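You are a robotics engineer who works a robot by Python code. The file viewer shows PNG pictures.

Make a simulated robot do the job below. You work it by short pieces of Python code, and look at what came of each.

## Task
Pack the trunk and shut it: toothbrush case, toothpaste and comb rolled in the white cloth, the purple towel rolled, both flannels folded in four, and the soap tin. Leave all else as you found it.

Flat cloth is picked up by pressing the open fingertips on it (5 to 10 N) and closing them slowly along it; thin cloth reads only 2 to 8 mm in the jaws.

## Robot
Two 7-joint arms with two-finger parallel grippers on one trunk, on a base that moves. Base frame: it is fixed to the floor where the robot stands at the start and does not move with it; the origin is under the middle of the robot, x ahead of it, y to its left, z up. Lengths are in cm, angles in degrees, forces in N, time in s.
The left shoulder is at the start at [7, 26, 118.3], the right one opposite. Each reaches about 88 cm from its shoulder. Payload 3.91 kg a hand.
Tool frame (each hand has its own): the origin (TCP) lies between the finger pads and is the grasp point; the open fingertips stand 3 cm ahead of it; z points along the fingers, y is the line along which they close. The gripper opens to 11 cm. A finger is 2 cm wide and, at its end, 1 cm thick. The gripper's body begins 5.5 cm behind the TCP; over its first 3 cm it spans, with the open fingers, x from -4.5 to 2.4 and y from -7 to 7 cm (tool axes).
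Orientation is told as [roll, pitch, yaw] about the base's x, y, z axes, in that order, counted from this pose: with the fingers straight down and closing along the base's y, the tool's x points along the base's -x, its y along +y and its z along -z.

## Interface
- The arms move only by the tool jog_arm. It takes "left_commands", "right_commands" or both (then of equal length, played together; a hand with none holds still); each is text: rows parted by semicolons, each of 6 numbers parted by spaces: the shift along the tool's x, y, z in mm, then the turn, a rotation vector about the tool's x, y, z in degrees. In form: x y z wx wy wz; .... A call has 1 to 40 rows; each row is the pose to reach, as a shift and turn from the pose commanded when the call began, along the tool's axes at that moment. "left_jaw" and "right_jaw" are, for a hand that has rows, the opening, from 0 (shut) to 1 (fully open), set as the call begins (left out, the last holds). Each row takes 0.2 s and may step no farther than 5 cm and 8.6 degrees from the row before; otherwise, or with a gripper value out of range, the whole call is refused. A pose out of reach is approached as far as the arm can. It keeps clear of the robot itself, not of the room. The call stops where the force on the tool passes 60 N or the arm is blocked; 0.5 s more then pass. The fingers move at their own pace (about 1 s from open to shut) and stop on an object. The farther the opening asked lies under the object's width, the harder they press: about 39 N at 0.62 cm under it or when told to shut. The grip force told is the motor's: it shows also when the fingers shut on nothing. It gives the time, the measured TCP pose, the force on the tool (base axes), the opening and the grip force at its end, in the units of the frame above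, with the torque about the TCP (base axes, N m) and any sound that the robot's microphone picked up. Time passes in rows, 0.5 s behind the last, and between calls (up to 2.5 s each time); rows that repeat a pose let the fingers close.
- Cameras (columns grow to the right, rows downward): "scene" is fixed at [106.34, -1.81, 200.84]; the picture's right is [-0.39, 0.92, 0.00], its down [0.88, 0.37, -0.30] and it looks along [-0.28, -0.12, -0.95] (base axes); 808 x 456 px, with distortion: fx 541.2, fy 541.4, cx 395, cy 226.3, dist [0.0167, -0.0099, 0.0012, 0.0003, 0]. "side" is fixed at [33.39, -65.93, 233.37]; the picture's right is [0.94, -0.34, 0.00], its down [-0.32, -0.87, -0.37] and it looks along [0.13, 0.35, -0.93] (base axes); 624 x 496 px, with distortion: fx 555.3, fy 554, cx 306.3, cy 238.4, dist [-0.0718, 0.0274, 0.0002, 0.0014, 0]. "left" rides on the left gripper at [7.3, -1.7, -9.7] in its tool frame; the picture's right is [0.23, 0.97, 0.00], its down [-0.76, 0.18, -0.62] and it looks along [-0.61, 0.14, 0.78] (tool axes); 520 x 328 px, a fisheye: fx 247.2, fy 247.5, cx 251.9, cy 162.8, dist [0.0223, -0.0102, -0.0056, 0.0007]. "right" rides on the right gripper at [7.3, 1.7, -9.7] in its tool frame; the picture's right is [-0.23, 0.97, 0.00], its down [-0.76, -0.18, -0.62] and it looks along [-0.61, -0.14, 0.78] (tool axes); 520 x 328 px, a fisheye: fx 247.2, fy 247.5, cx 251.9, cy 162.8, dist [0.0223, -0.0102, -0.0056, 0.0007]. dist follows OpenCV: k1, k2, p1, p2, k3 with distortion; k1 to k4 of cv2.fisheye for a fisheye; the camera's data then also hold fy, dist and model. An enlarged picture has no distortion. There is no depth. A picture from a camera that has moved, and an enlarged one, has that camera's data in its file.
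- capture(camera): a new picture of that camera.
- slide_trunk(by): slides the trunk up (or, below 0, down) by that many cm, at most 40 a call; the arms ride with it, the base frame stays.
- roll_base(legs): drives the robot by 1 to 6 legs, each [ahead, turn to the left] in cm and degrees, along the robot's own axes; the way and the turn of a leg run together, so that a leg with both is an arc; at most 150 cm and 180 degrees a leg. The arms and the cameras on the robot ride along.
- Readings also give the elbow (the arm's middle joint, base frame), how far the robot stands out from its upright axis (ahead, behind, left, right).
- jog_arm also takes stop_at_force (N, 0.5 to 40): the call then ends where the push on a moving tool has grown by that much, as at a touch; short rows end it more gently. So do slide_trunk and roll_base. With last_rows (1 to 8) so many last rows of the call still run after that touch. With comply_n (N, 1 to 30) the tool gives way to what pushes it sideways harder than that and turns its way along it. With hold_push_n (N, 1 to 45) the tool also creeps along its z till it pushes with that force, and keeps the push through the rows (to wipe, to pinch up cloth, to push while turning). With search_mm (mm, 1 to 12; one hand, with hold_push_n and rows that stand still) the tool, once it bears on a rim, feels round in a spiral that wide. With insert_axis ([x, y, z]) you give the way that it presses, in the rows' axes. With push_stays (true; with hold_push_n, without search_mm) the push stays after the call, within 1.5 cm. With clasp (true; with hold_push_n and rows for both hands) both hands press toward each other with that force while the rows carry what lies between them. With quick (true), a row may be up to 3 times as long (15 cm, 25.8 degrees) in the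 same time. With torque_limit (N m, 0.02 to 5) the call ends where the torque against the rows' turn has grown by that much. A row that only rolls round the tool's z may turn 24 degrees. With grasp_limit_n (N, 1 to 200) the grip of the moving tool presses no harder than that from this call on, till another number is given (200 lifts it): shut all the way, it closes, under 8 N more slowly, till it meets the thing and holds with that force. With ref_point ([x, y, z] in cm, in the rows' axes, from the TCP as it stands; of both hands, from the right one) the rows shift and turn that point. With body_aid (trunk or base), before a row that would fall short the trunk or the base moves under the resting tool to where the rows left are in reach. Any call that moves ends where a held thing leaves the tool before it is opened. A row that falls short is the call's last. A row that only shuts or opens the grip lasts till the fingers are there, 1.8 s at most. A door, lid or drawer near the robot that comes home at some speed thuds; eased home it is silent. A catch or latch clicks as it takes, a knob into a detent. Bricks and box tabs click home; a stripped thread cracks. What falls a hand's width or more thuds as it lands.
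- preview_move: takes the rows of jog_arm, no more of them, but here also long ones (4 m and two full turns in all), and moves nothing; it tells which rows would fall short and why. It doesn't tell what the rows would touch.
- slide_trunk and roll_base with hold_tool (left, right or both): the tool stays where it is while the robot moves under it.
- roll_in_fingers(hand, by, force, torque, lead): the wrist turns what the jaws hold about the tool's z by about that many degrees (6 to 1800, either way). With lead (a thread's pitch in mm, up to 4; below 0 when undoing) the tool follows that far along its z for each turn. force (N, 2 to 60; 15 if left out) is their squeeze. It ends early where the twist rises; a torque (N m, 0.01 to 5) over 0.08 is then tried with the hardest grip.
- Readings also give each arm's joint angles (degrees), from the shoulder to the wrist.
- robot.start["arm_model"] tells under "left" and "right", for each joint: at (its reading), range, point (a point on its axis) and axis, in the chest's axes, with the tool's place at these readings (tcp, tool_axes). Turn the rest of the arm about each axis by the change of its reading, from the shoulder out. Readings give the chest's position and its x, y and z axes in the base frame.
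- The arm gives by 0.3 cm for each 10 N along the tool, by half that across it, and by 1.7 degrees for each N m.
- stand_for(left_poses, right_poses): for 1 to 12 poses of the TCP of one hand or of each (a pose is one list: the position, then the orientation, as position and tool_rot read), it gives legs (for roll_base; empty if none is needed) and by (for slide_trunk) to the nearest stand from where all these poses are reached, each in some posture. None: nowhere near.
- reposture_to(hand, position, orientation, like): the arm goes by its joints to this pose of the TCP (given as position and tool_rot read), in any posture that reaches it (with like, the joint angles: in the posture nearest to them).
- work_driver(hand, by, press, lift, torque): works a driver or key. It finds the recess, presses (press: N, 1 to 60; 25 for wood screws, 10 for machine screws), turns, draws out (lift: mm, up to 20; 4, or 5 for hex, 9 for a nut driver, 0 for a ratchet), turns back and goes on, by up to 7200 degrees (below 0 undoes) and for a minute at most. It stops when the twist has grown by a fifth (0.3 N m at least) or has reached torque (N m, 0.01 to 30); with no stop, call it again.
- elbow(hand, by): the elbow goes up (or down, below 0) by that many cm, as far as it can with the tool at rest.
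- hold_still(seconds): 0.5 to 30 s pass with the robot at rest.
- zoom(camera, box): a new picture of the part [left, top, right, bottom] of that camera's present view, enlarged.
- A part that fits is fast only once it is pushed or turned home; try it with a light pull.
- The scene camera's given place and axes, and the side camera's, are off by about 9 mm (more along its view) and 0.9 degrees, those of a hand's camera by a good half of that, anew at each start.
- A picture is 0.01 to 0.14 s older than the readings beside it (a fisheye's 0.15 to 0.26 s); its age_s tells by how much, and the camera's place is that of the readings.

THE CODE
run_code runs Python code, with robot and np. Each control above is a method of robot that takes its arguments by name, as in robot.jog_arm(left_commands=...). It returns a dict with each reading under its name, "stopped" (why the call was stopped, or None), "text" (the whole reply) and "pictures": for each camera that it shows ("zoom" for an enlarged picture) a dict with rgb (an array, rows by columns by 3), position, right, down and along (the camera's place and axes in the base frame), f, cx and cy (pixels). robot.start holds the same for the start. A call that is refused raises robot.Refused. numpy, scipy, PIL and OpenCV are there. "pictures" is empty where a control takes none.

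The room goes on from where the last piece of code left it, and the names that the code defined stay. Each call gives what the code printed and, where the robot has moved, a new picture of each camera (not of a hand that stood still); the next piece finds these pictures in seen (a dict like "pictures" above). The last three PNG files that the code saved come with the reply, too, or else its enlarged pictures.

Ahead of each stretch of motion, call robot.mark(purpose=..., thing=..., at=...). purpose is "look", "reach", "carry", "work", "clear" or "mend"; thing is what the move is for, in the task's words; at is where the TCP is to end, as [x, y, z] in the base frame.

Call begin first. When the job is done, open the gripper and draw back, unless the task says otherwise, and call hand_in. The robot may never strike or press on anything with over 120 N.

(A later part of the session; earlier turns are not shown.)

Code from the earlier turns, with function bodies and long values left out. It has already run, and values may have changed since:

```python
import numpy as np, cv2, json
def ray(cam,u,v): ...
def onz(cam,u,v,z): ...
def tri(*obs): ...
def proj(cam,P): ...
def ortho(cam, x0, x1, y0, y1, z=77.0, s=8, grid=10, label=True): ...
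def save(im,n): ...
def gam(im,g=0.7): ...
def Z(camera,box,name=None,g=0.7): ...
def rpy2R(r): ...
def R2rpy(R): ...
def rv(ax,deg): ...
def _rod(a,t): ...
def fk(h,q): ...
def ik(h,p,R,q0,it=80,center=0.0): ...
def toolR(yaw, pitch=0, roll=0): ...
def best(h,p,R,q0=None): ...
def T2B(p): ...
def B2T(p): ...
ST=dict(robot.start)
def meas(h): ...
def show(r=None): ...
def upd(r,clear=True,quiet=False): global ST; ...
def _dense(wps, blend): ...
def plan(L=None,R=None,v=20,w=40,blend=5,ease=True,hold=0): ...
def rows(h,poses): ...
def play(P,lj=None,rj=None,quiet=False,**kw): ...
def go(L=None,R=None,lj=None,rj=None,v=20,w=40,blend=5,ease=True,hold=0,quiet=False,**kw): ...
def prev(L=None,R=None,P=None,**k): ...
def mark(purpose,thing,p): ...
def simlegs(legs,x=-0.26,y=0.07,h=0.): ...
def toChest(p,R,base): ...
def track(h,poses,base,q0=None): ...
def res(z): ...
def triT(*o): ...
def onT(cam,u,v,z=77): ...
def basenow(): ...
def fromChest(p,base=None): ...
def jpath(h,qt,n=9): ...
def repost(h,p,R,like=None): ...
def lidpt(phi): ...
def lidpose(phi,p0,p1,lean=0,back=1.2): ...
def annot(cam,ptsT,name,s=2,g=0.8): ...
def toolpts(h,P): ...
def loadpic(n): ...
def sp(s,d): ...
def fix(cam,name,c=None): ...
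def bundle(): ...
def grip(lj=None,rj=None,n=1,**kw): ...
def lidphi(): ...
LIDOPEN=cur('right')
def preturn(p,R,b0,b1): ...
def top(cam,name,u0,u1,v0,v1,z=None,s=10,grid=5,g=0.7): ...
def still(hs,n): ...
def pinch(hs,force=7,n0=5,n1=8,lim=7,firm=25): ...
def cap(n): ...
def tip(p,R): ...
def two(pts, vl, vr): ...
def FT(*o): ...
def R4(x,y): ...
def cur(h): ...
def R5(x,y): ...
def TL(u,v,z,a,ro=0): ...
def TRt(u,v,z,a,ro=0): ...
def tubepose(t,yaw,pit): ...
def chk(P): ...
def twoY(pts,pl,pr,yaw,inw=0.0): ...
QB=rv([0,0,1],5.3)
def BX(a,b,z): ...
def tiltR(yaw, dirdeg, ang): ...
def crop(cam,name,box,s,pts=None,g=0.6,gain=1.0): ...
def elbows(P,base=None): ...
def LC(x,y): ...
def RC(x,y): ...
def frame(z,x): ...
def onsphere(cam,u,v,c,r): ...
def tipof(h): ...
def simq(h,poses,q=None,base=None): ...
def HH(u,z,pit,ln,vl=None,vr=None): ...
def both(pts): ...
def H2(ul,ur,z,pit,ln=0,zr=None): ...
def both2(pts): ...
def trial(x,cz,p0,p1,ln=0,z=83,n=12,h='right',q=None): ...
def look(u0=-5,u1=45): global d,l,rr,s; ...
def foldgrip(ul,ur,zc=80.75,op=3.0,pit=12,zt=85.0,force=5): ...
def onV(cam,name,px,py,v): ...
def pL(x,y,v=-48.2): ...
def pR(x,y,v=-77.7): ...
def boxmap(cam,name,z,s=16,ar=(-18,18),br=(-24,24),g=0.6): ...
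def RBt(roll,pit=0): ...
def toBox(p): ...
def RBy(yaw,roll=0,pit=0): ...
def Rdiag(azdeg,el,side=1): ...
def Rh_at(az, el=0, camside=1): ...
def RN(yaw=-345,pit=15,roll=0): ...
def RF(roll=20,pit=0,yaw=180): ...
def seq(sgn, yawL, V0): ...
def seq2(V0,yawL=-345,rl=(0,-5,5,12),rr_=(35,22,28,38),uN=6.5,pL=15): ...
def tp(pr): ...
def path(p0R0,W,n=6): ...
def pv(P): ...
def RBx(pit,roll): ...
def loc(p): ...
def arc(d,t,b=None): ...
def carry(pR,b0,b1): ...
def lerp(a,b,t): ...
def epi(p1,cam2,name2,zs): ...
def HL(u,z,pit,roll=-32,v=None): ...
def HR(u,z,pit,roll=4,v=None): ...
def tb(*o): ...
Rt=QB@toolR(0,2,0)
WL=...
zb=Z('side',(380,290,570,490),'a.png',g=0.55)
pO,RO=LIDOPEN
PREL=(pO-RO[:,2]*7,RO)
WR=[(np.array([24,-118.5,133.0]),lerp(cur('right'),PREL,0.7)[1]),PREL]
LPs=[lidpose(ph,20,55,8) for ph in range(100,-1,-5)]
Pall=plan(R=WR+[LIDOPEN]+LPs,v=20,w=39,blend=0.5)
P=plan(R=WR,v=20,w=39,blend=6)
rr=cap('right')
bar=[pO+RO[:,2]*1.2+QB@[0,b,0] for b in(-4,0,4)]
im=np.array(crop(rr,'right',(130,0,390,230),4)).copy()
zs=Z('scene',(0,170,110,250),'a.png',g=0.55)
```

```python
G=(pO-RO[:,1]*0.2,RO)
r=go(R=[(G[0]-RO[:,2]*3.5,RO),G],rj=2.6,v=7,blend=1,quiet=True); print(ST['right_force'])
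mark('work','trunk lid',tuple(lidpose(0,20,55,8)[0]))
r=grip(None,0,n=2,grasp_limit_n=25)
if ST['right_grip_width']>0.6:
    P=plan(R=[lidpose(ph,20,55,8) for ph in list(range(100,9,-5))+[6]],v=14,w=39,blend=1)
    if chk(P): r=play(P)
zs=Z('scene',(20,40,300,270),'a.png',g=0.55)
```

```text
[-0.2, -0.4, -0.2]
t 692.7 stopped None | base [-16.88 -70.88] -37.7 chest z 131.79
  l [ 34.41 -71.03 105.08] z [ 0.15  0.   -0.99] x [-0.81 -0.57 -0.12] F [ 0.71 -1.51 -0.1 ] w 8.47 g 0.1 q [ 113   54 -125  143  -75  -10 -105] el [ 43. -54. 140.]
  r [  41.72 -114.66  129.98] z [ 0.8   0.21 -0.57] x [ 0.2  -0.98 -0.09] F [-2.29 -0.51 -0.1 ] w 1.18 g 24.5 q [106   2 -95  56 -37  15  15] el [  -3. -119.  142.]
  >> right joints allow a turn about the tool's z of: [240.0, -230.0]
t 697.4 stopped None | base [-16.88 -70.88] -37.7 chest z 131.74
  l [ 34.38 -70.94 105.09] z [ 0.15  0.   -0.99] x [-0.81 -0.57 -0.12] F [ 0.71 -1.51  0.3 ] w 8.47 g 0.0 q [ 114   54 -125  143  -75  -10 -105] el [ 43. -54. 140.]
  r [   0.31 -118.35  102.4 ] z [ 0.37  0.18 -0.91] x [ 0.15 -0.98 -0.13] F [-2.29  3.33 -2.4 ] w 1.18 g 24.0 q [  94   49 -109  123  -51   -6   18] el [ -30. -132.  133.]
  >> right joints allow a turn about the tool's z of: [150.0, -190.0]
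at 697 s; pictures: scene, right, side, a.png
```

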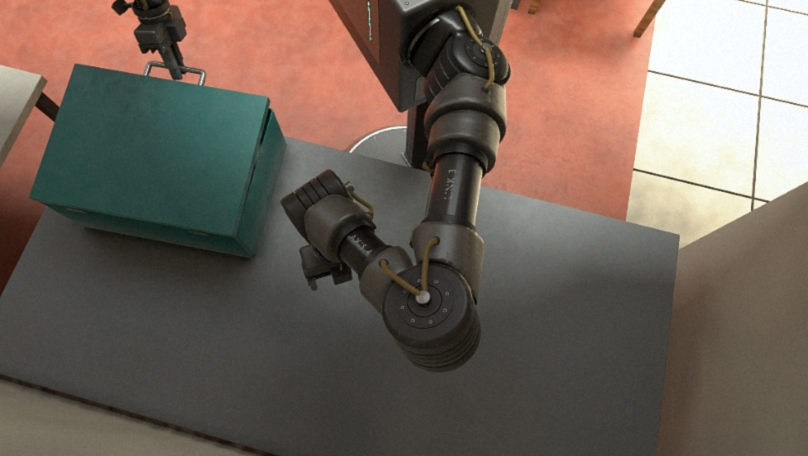

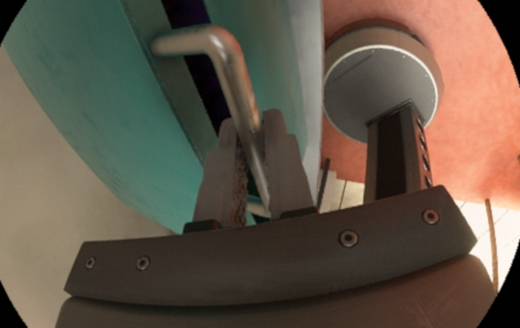

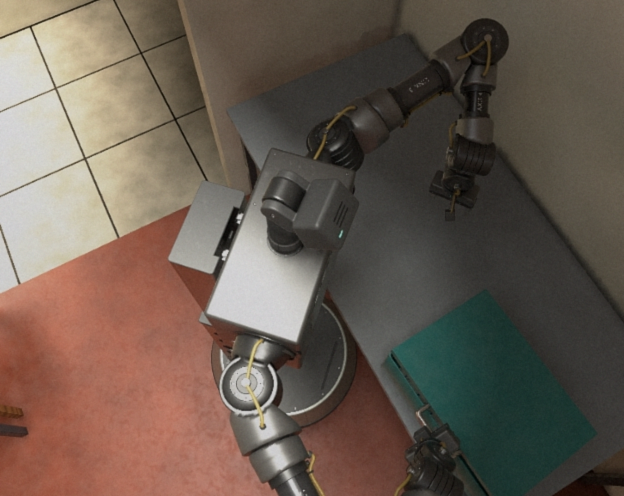

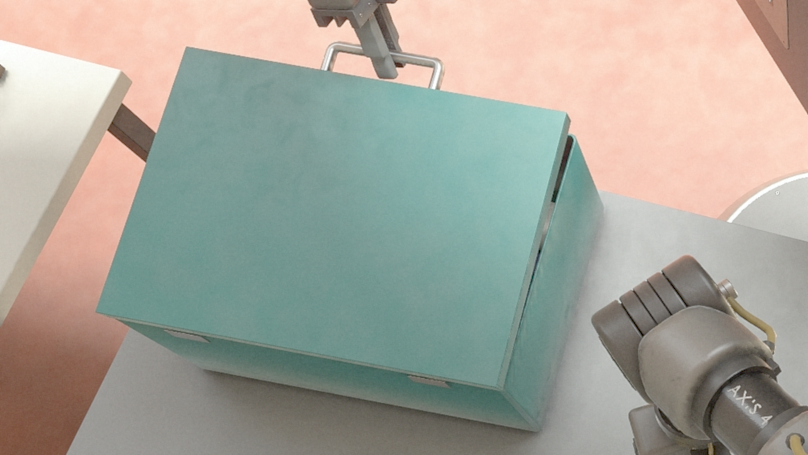

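```python
r=go(R=[lidpose(ph,20,55,8) for ph in (4,2,0,-1.5)],v=2.5,blend=0.3,ease=False,stop_at_force=7)
print(r['text'][-400:])
print(lidphi())
zs=Z('scene',(200,70,300,270),'a.png',g=0.55); rr=cap('right'); save(np.array(crop(rr,'right',(100,0,400,230),3.5)),'b.png')
```

```text
t 699.8 stopped stopped in row 9 (right hand): the force on the tool changed by as much as was asked; the commanded pose now lies on the row's line, as far along as the tool got | base [-16.88 -70.88] -37.6 chest z 131.84
  l [ 34.34 -70.93 105.1 ] z [ 0.15  0.   -0.99] x [-0.81 -0.57 -0.12] F [ 0.54 -1.28  0.4 ] w 8.47 g 0.1 q [ 113   54 -125  143  -75  -10 -105] el [ 43. -54. 140.]
  r [   0.09 -118.36   98.93] z [ 0.32  0.16 -0.93] x [ 0.14 -0.98 -0.12] F [-1.75  1.24  1.  ] w 1.18 g 24.1 q [  91   47 -111  120  -50   -9   17] el [ -29. -132.  131.]
  >> right joints allow a turn about the tool's z of: [150.0, -190.0] | stopped in row 9 (right hand): the force on the tool changed by as much as was asked; the commanded pose now lies on the row's line, as far along as the tool got
left (down, up): [-82.8, 11.2]
robot x, y, heading: [39.02, -26.38, -37.6]
stands out: [51.0, 28.0, 63.0, 59.0]
chest position: [38.96, -26.38, 131.84]
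chest axes: [[0.7929, -0.6094, 0.0007], [0.6094, 0.7929, 0.0], [-0.0006, 0.0004, 1.0]]
stopped in row 9 (right hand): the force on the tool changed by as much as was asked; the commanded pose now lies on the row's line, as far along as the tool got
-0.2907367796686102
at 700 s; pictures: scene, right, side, a.png, b.png
```

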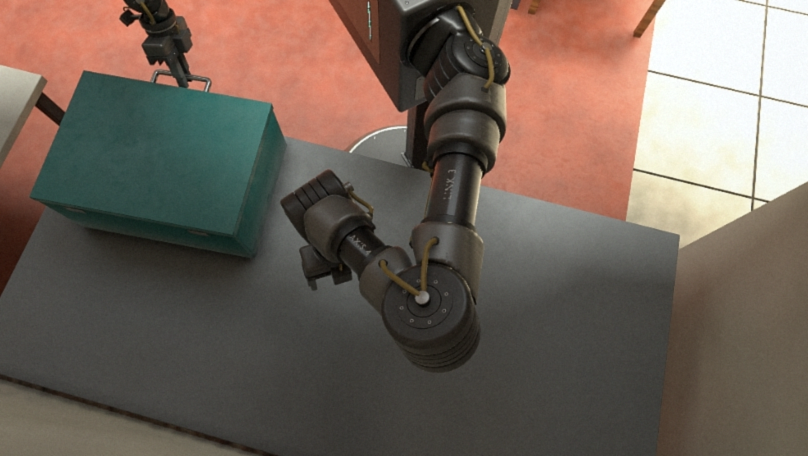

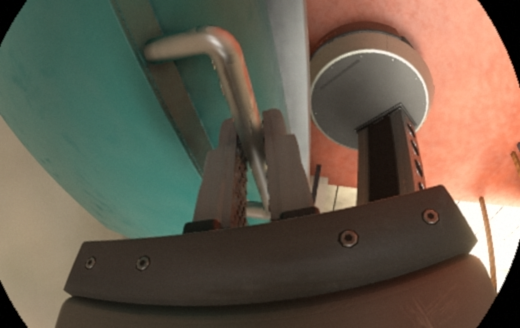

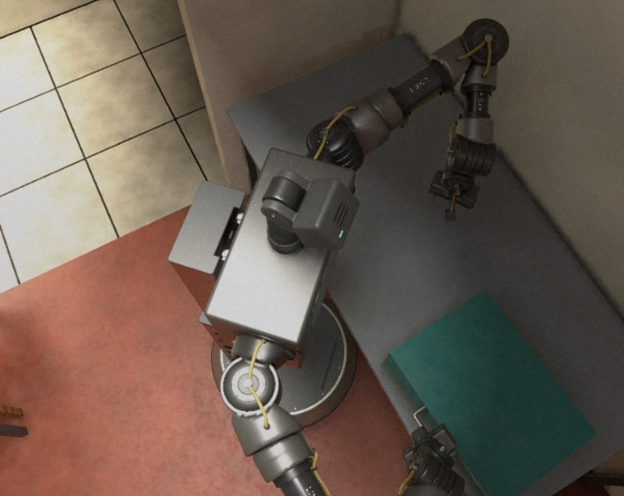

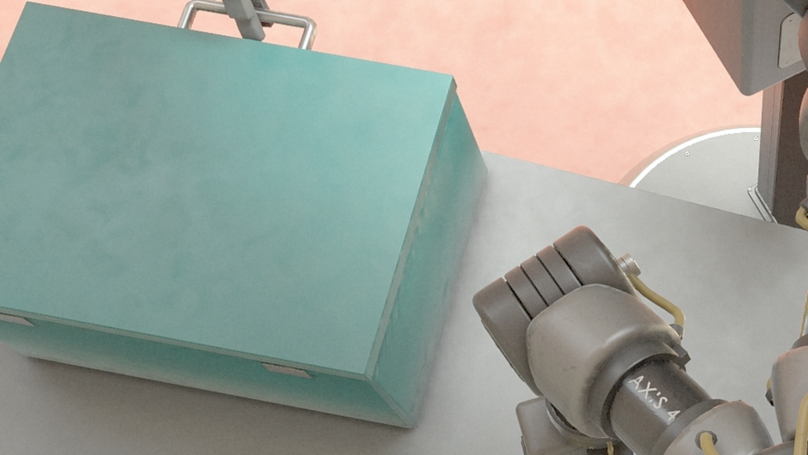

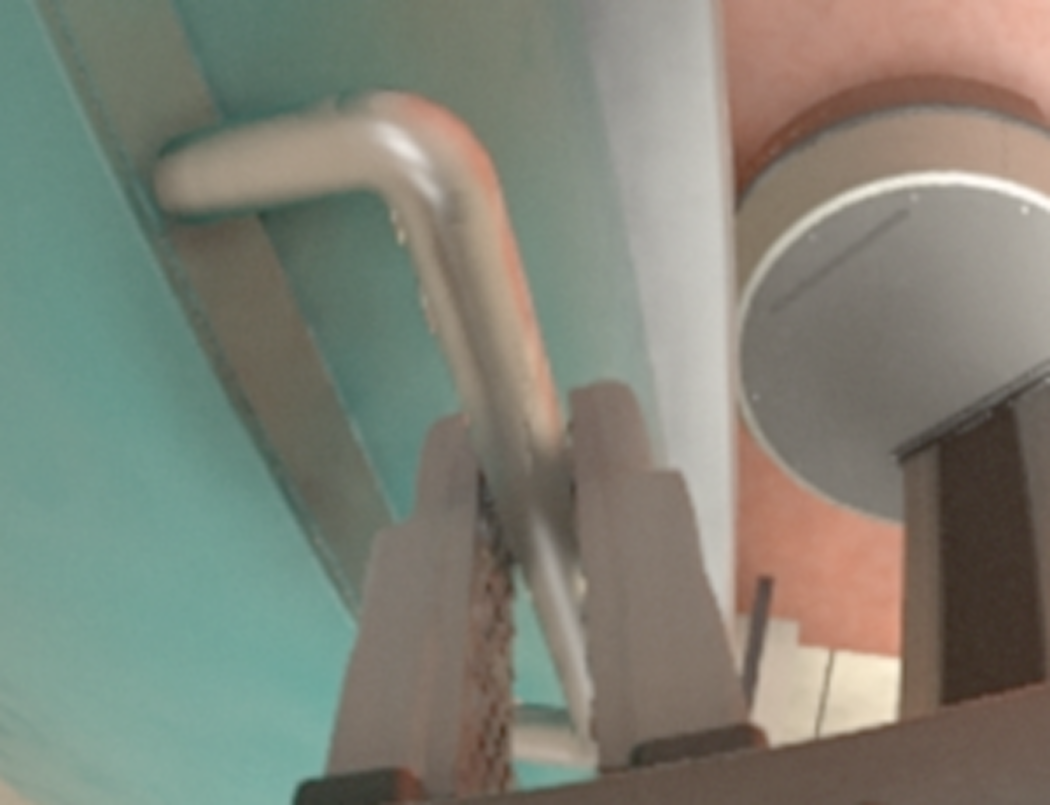

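```python
p,R=cur('right')
END=(np.array([-3,-121.5,114.0]),R)
mark('clear','trunk lid',tuple(END[0]))
P=plan(R=[(p-R[:,2]*6,R),END],v=14,w=39,blend=3); P['right']=[cur('right')]*3+P['right']
if chk(P): r=play(P,None,2.8)
s=cap('scene'); sd=cap('side')
s0=robot.start['pictures']['scene']['rgb']; sd0=robot.start['pictures']['side']['rgb']
save(np.vstack([gam(s0,0.7),gam(s['rgb'],0.7)]),'a.png'); save(np.hstack([gam(sd0,0.7),gam(sd['rgb'],0.7)]),'b.png')
A=cv2.resize(gam(s0[50:270,20:300],0.6),None,fx=2.5,fy=2.5,interpolation=cv2.INTER_CUBIC); B=cv2.resize(gam(s['rgb'][50:270,20:300],0.6),None,fx=2.5,fy=2.5,interpolation=cv2.INTER_CUBIC)
save(np.hstack([A,B]),'c.png')
```

```text
t 702.7 stopped None | base [-16.88 -70.88] -37.7 chest z 131.84
  l [ 34.4  -70.98 105.07] z [ 0.15  0.   -0.99] x [-0.81 -0.57 -0.12] F [ 0.72 -1.41  0.1 ] w 8.47 g 0.1 q [ 113   54 -125  143  -75  -10 -105] el [ 43. -54. 140.]
  r [  -2.8  -121.56  114.05] z [ 0.32  0.16 -0.93] x [ 0.14 -0.98 -0.12] F [-0.39 -0.65 -0.1 ] w 2.77 g 0.1 q [ 110   55 -103  125  -65   12   22] el [ -35. -131.  140.]
  >> right joints allow a turn about the tool's z of: [150.0, -190.0]
at 703 s; pictures: scene, right, side, a.png, b.png, c.png
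```

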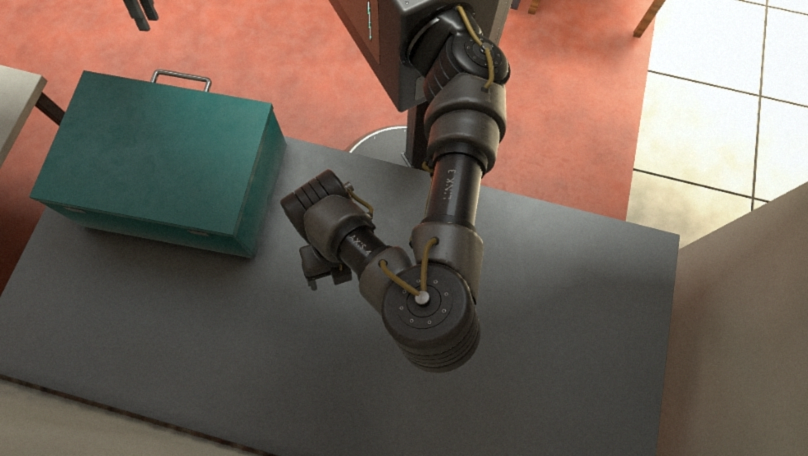

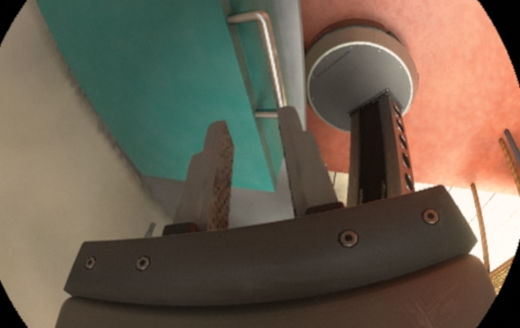

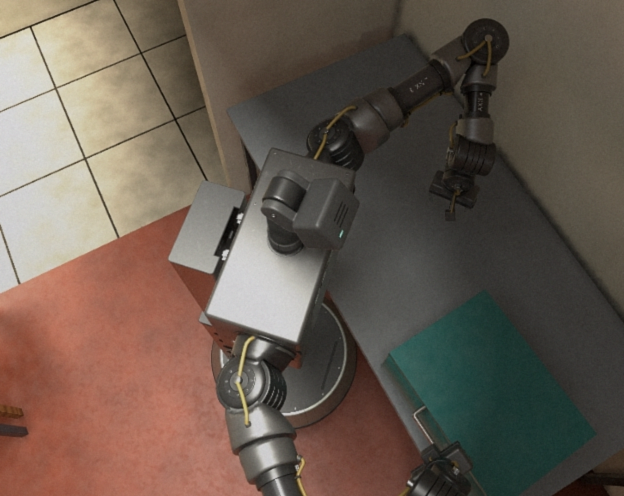

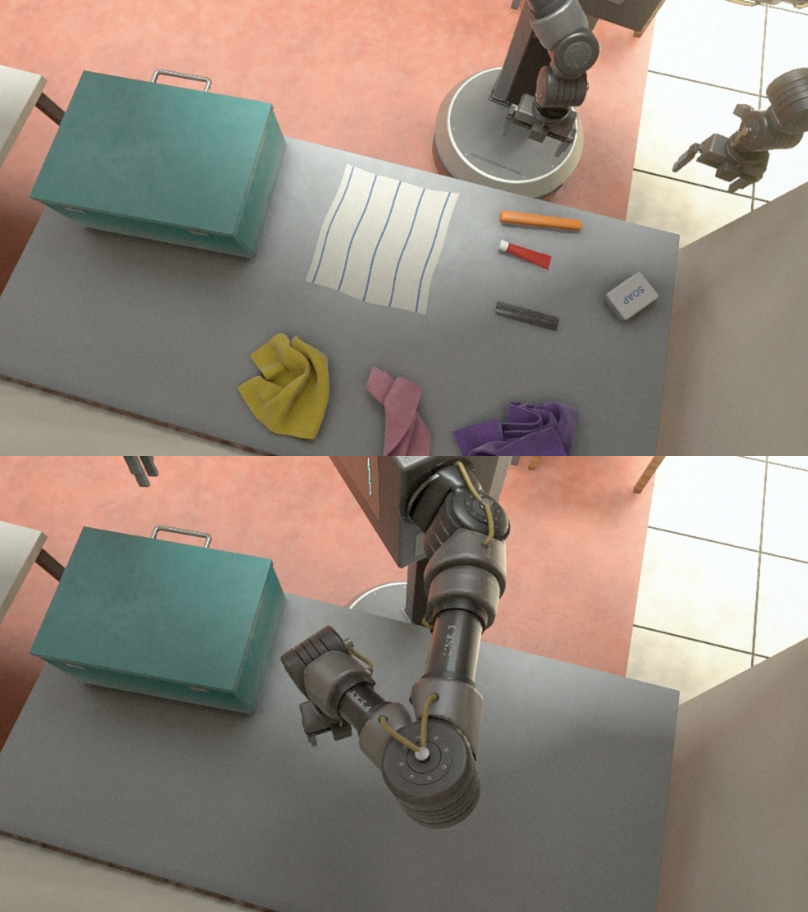

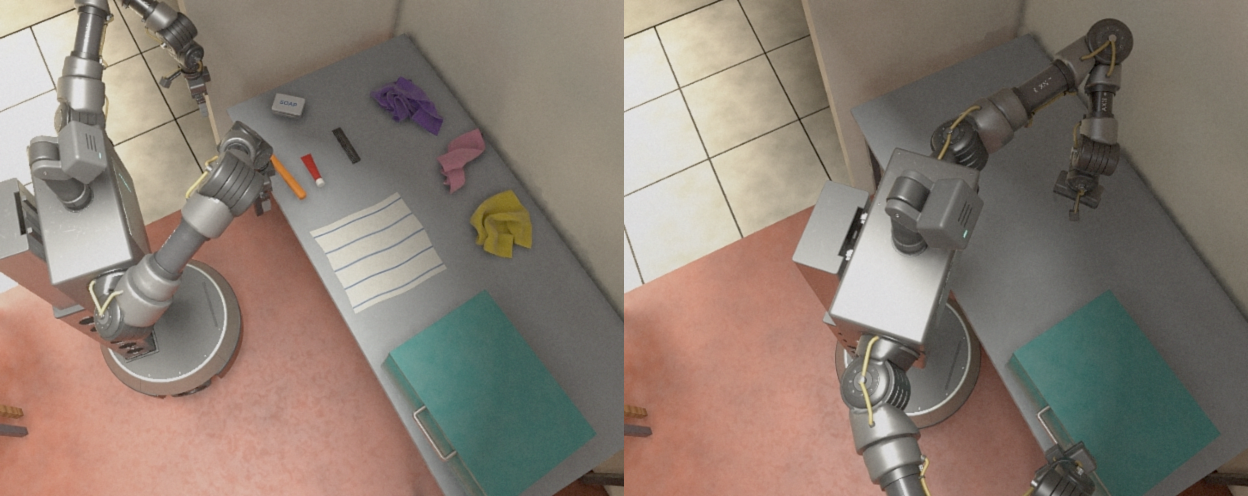

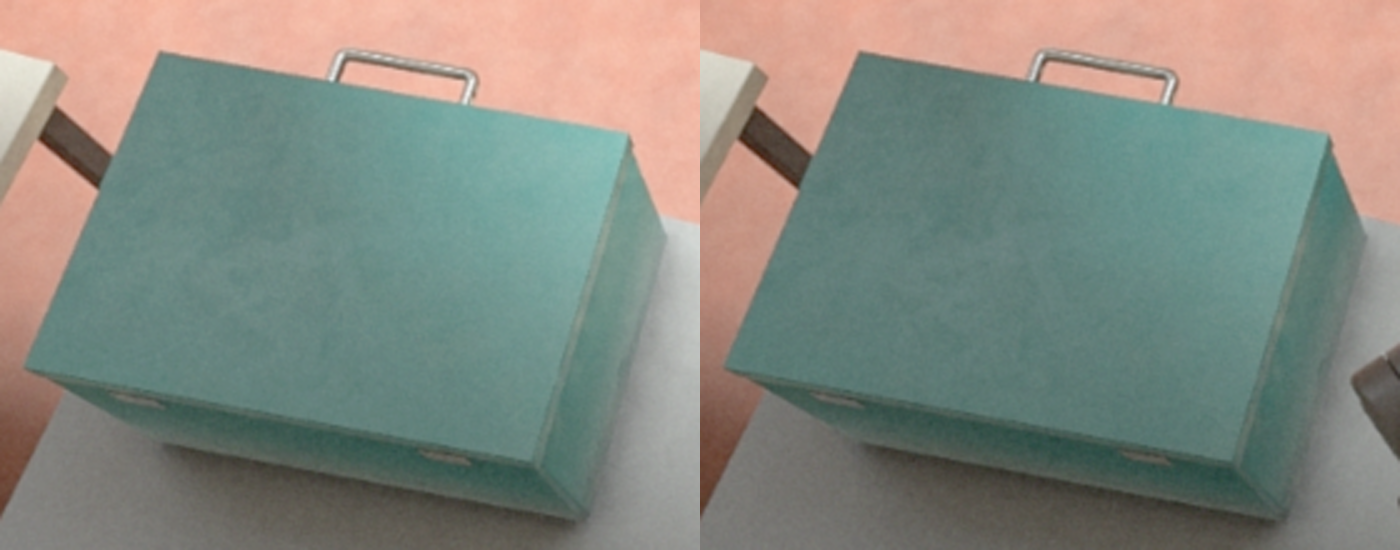

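```python
p,R=cur('right'); END=(p+[-2,-2,8],R)
mark('clear','trunk lid',tuple(END[0]))
P=plan(R=[END],v=12)
if chk(P): r=play(P,None,11)
```

```text
t 704.2 stopped None | base [-16.88 -70.88] -37.7 chest z 131.72
  l [ 34.39 -70.99 105.08] z [ 0.15  0.   -0.99] x [-0.81 -0.57 -0.12] F [ 0.81 -1.52  0.2 ] w 8.47 g 0.0 q [ 114   54 -125  143  -75  -10 -105] el [ 43. -54. 140.]
  r [  -4.75 -123.56  122.01] z [ 0.32  0.16 -0.93] x [ 0.14 -0.98 -0.12] F [-0.57 -0.53 -0.5 ] w 10.96 g 0.1 q [ 121   56 -101  121  -72   24   20] el [ -37. -130.  143.]
  >> right joints allow a turn about the tool's z of: [150.0, -190.0]
at 704 s; pictures: scene, right, side
```

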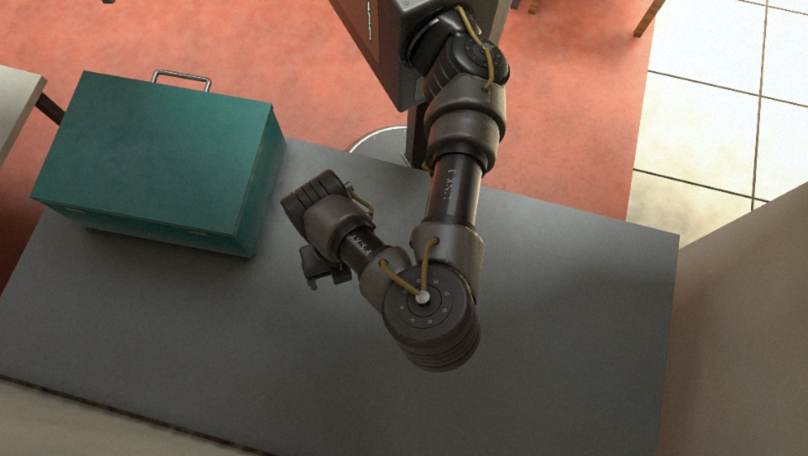

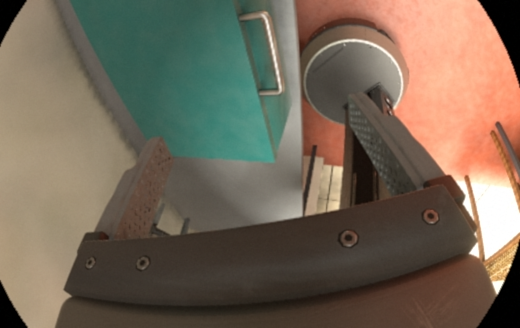

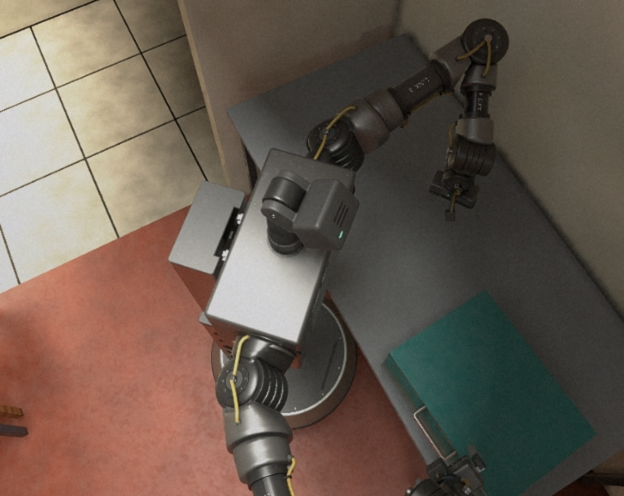

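Request:
hand_in()

```text
Handed in.
```

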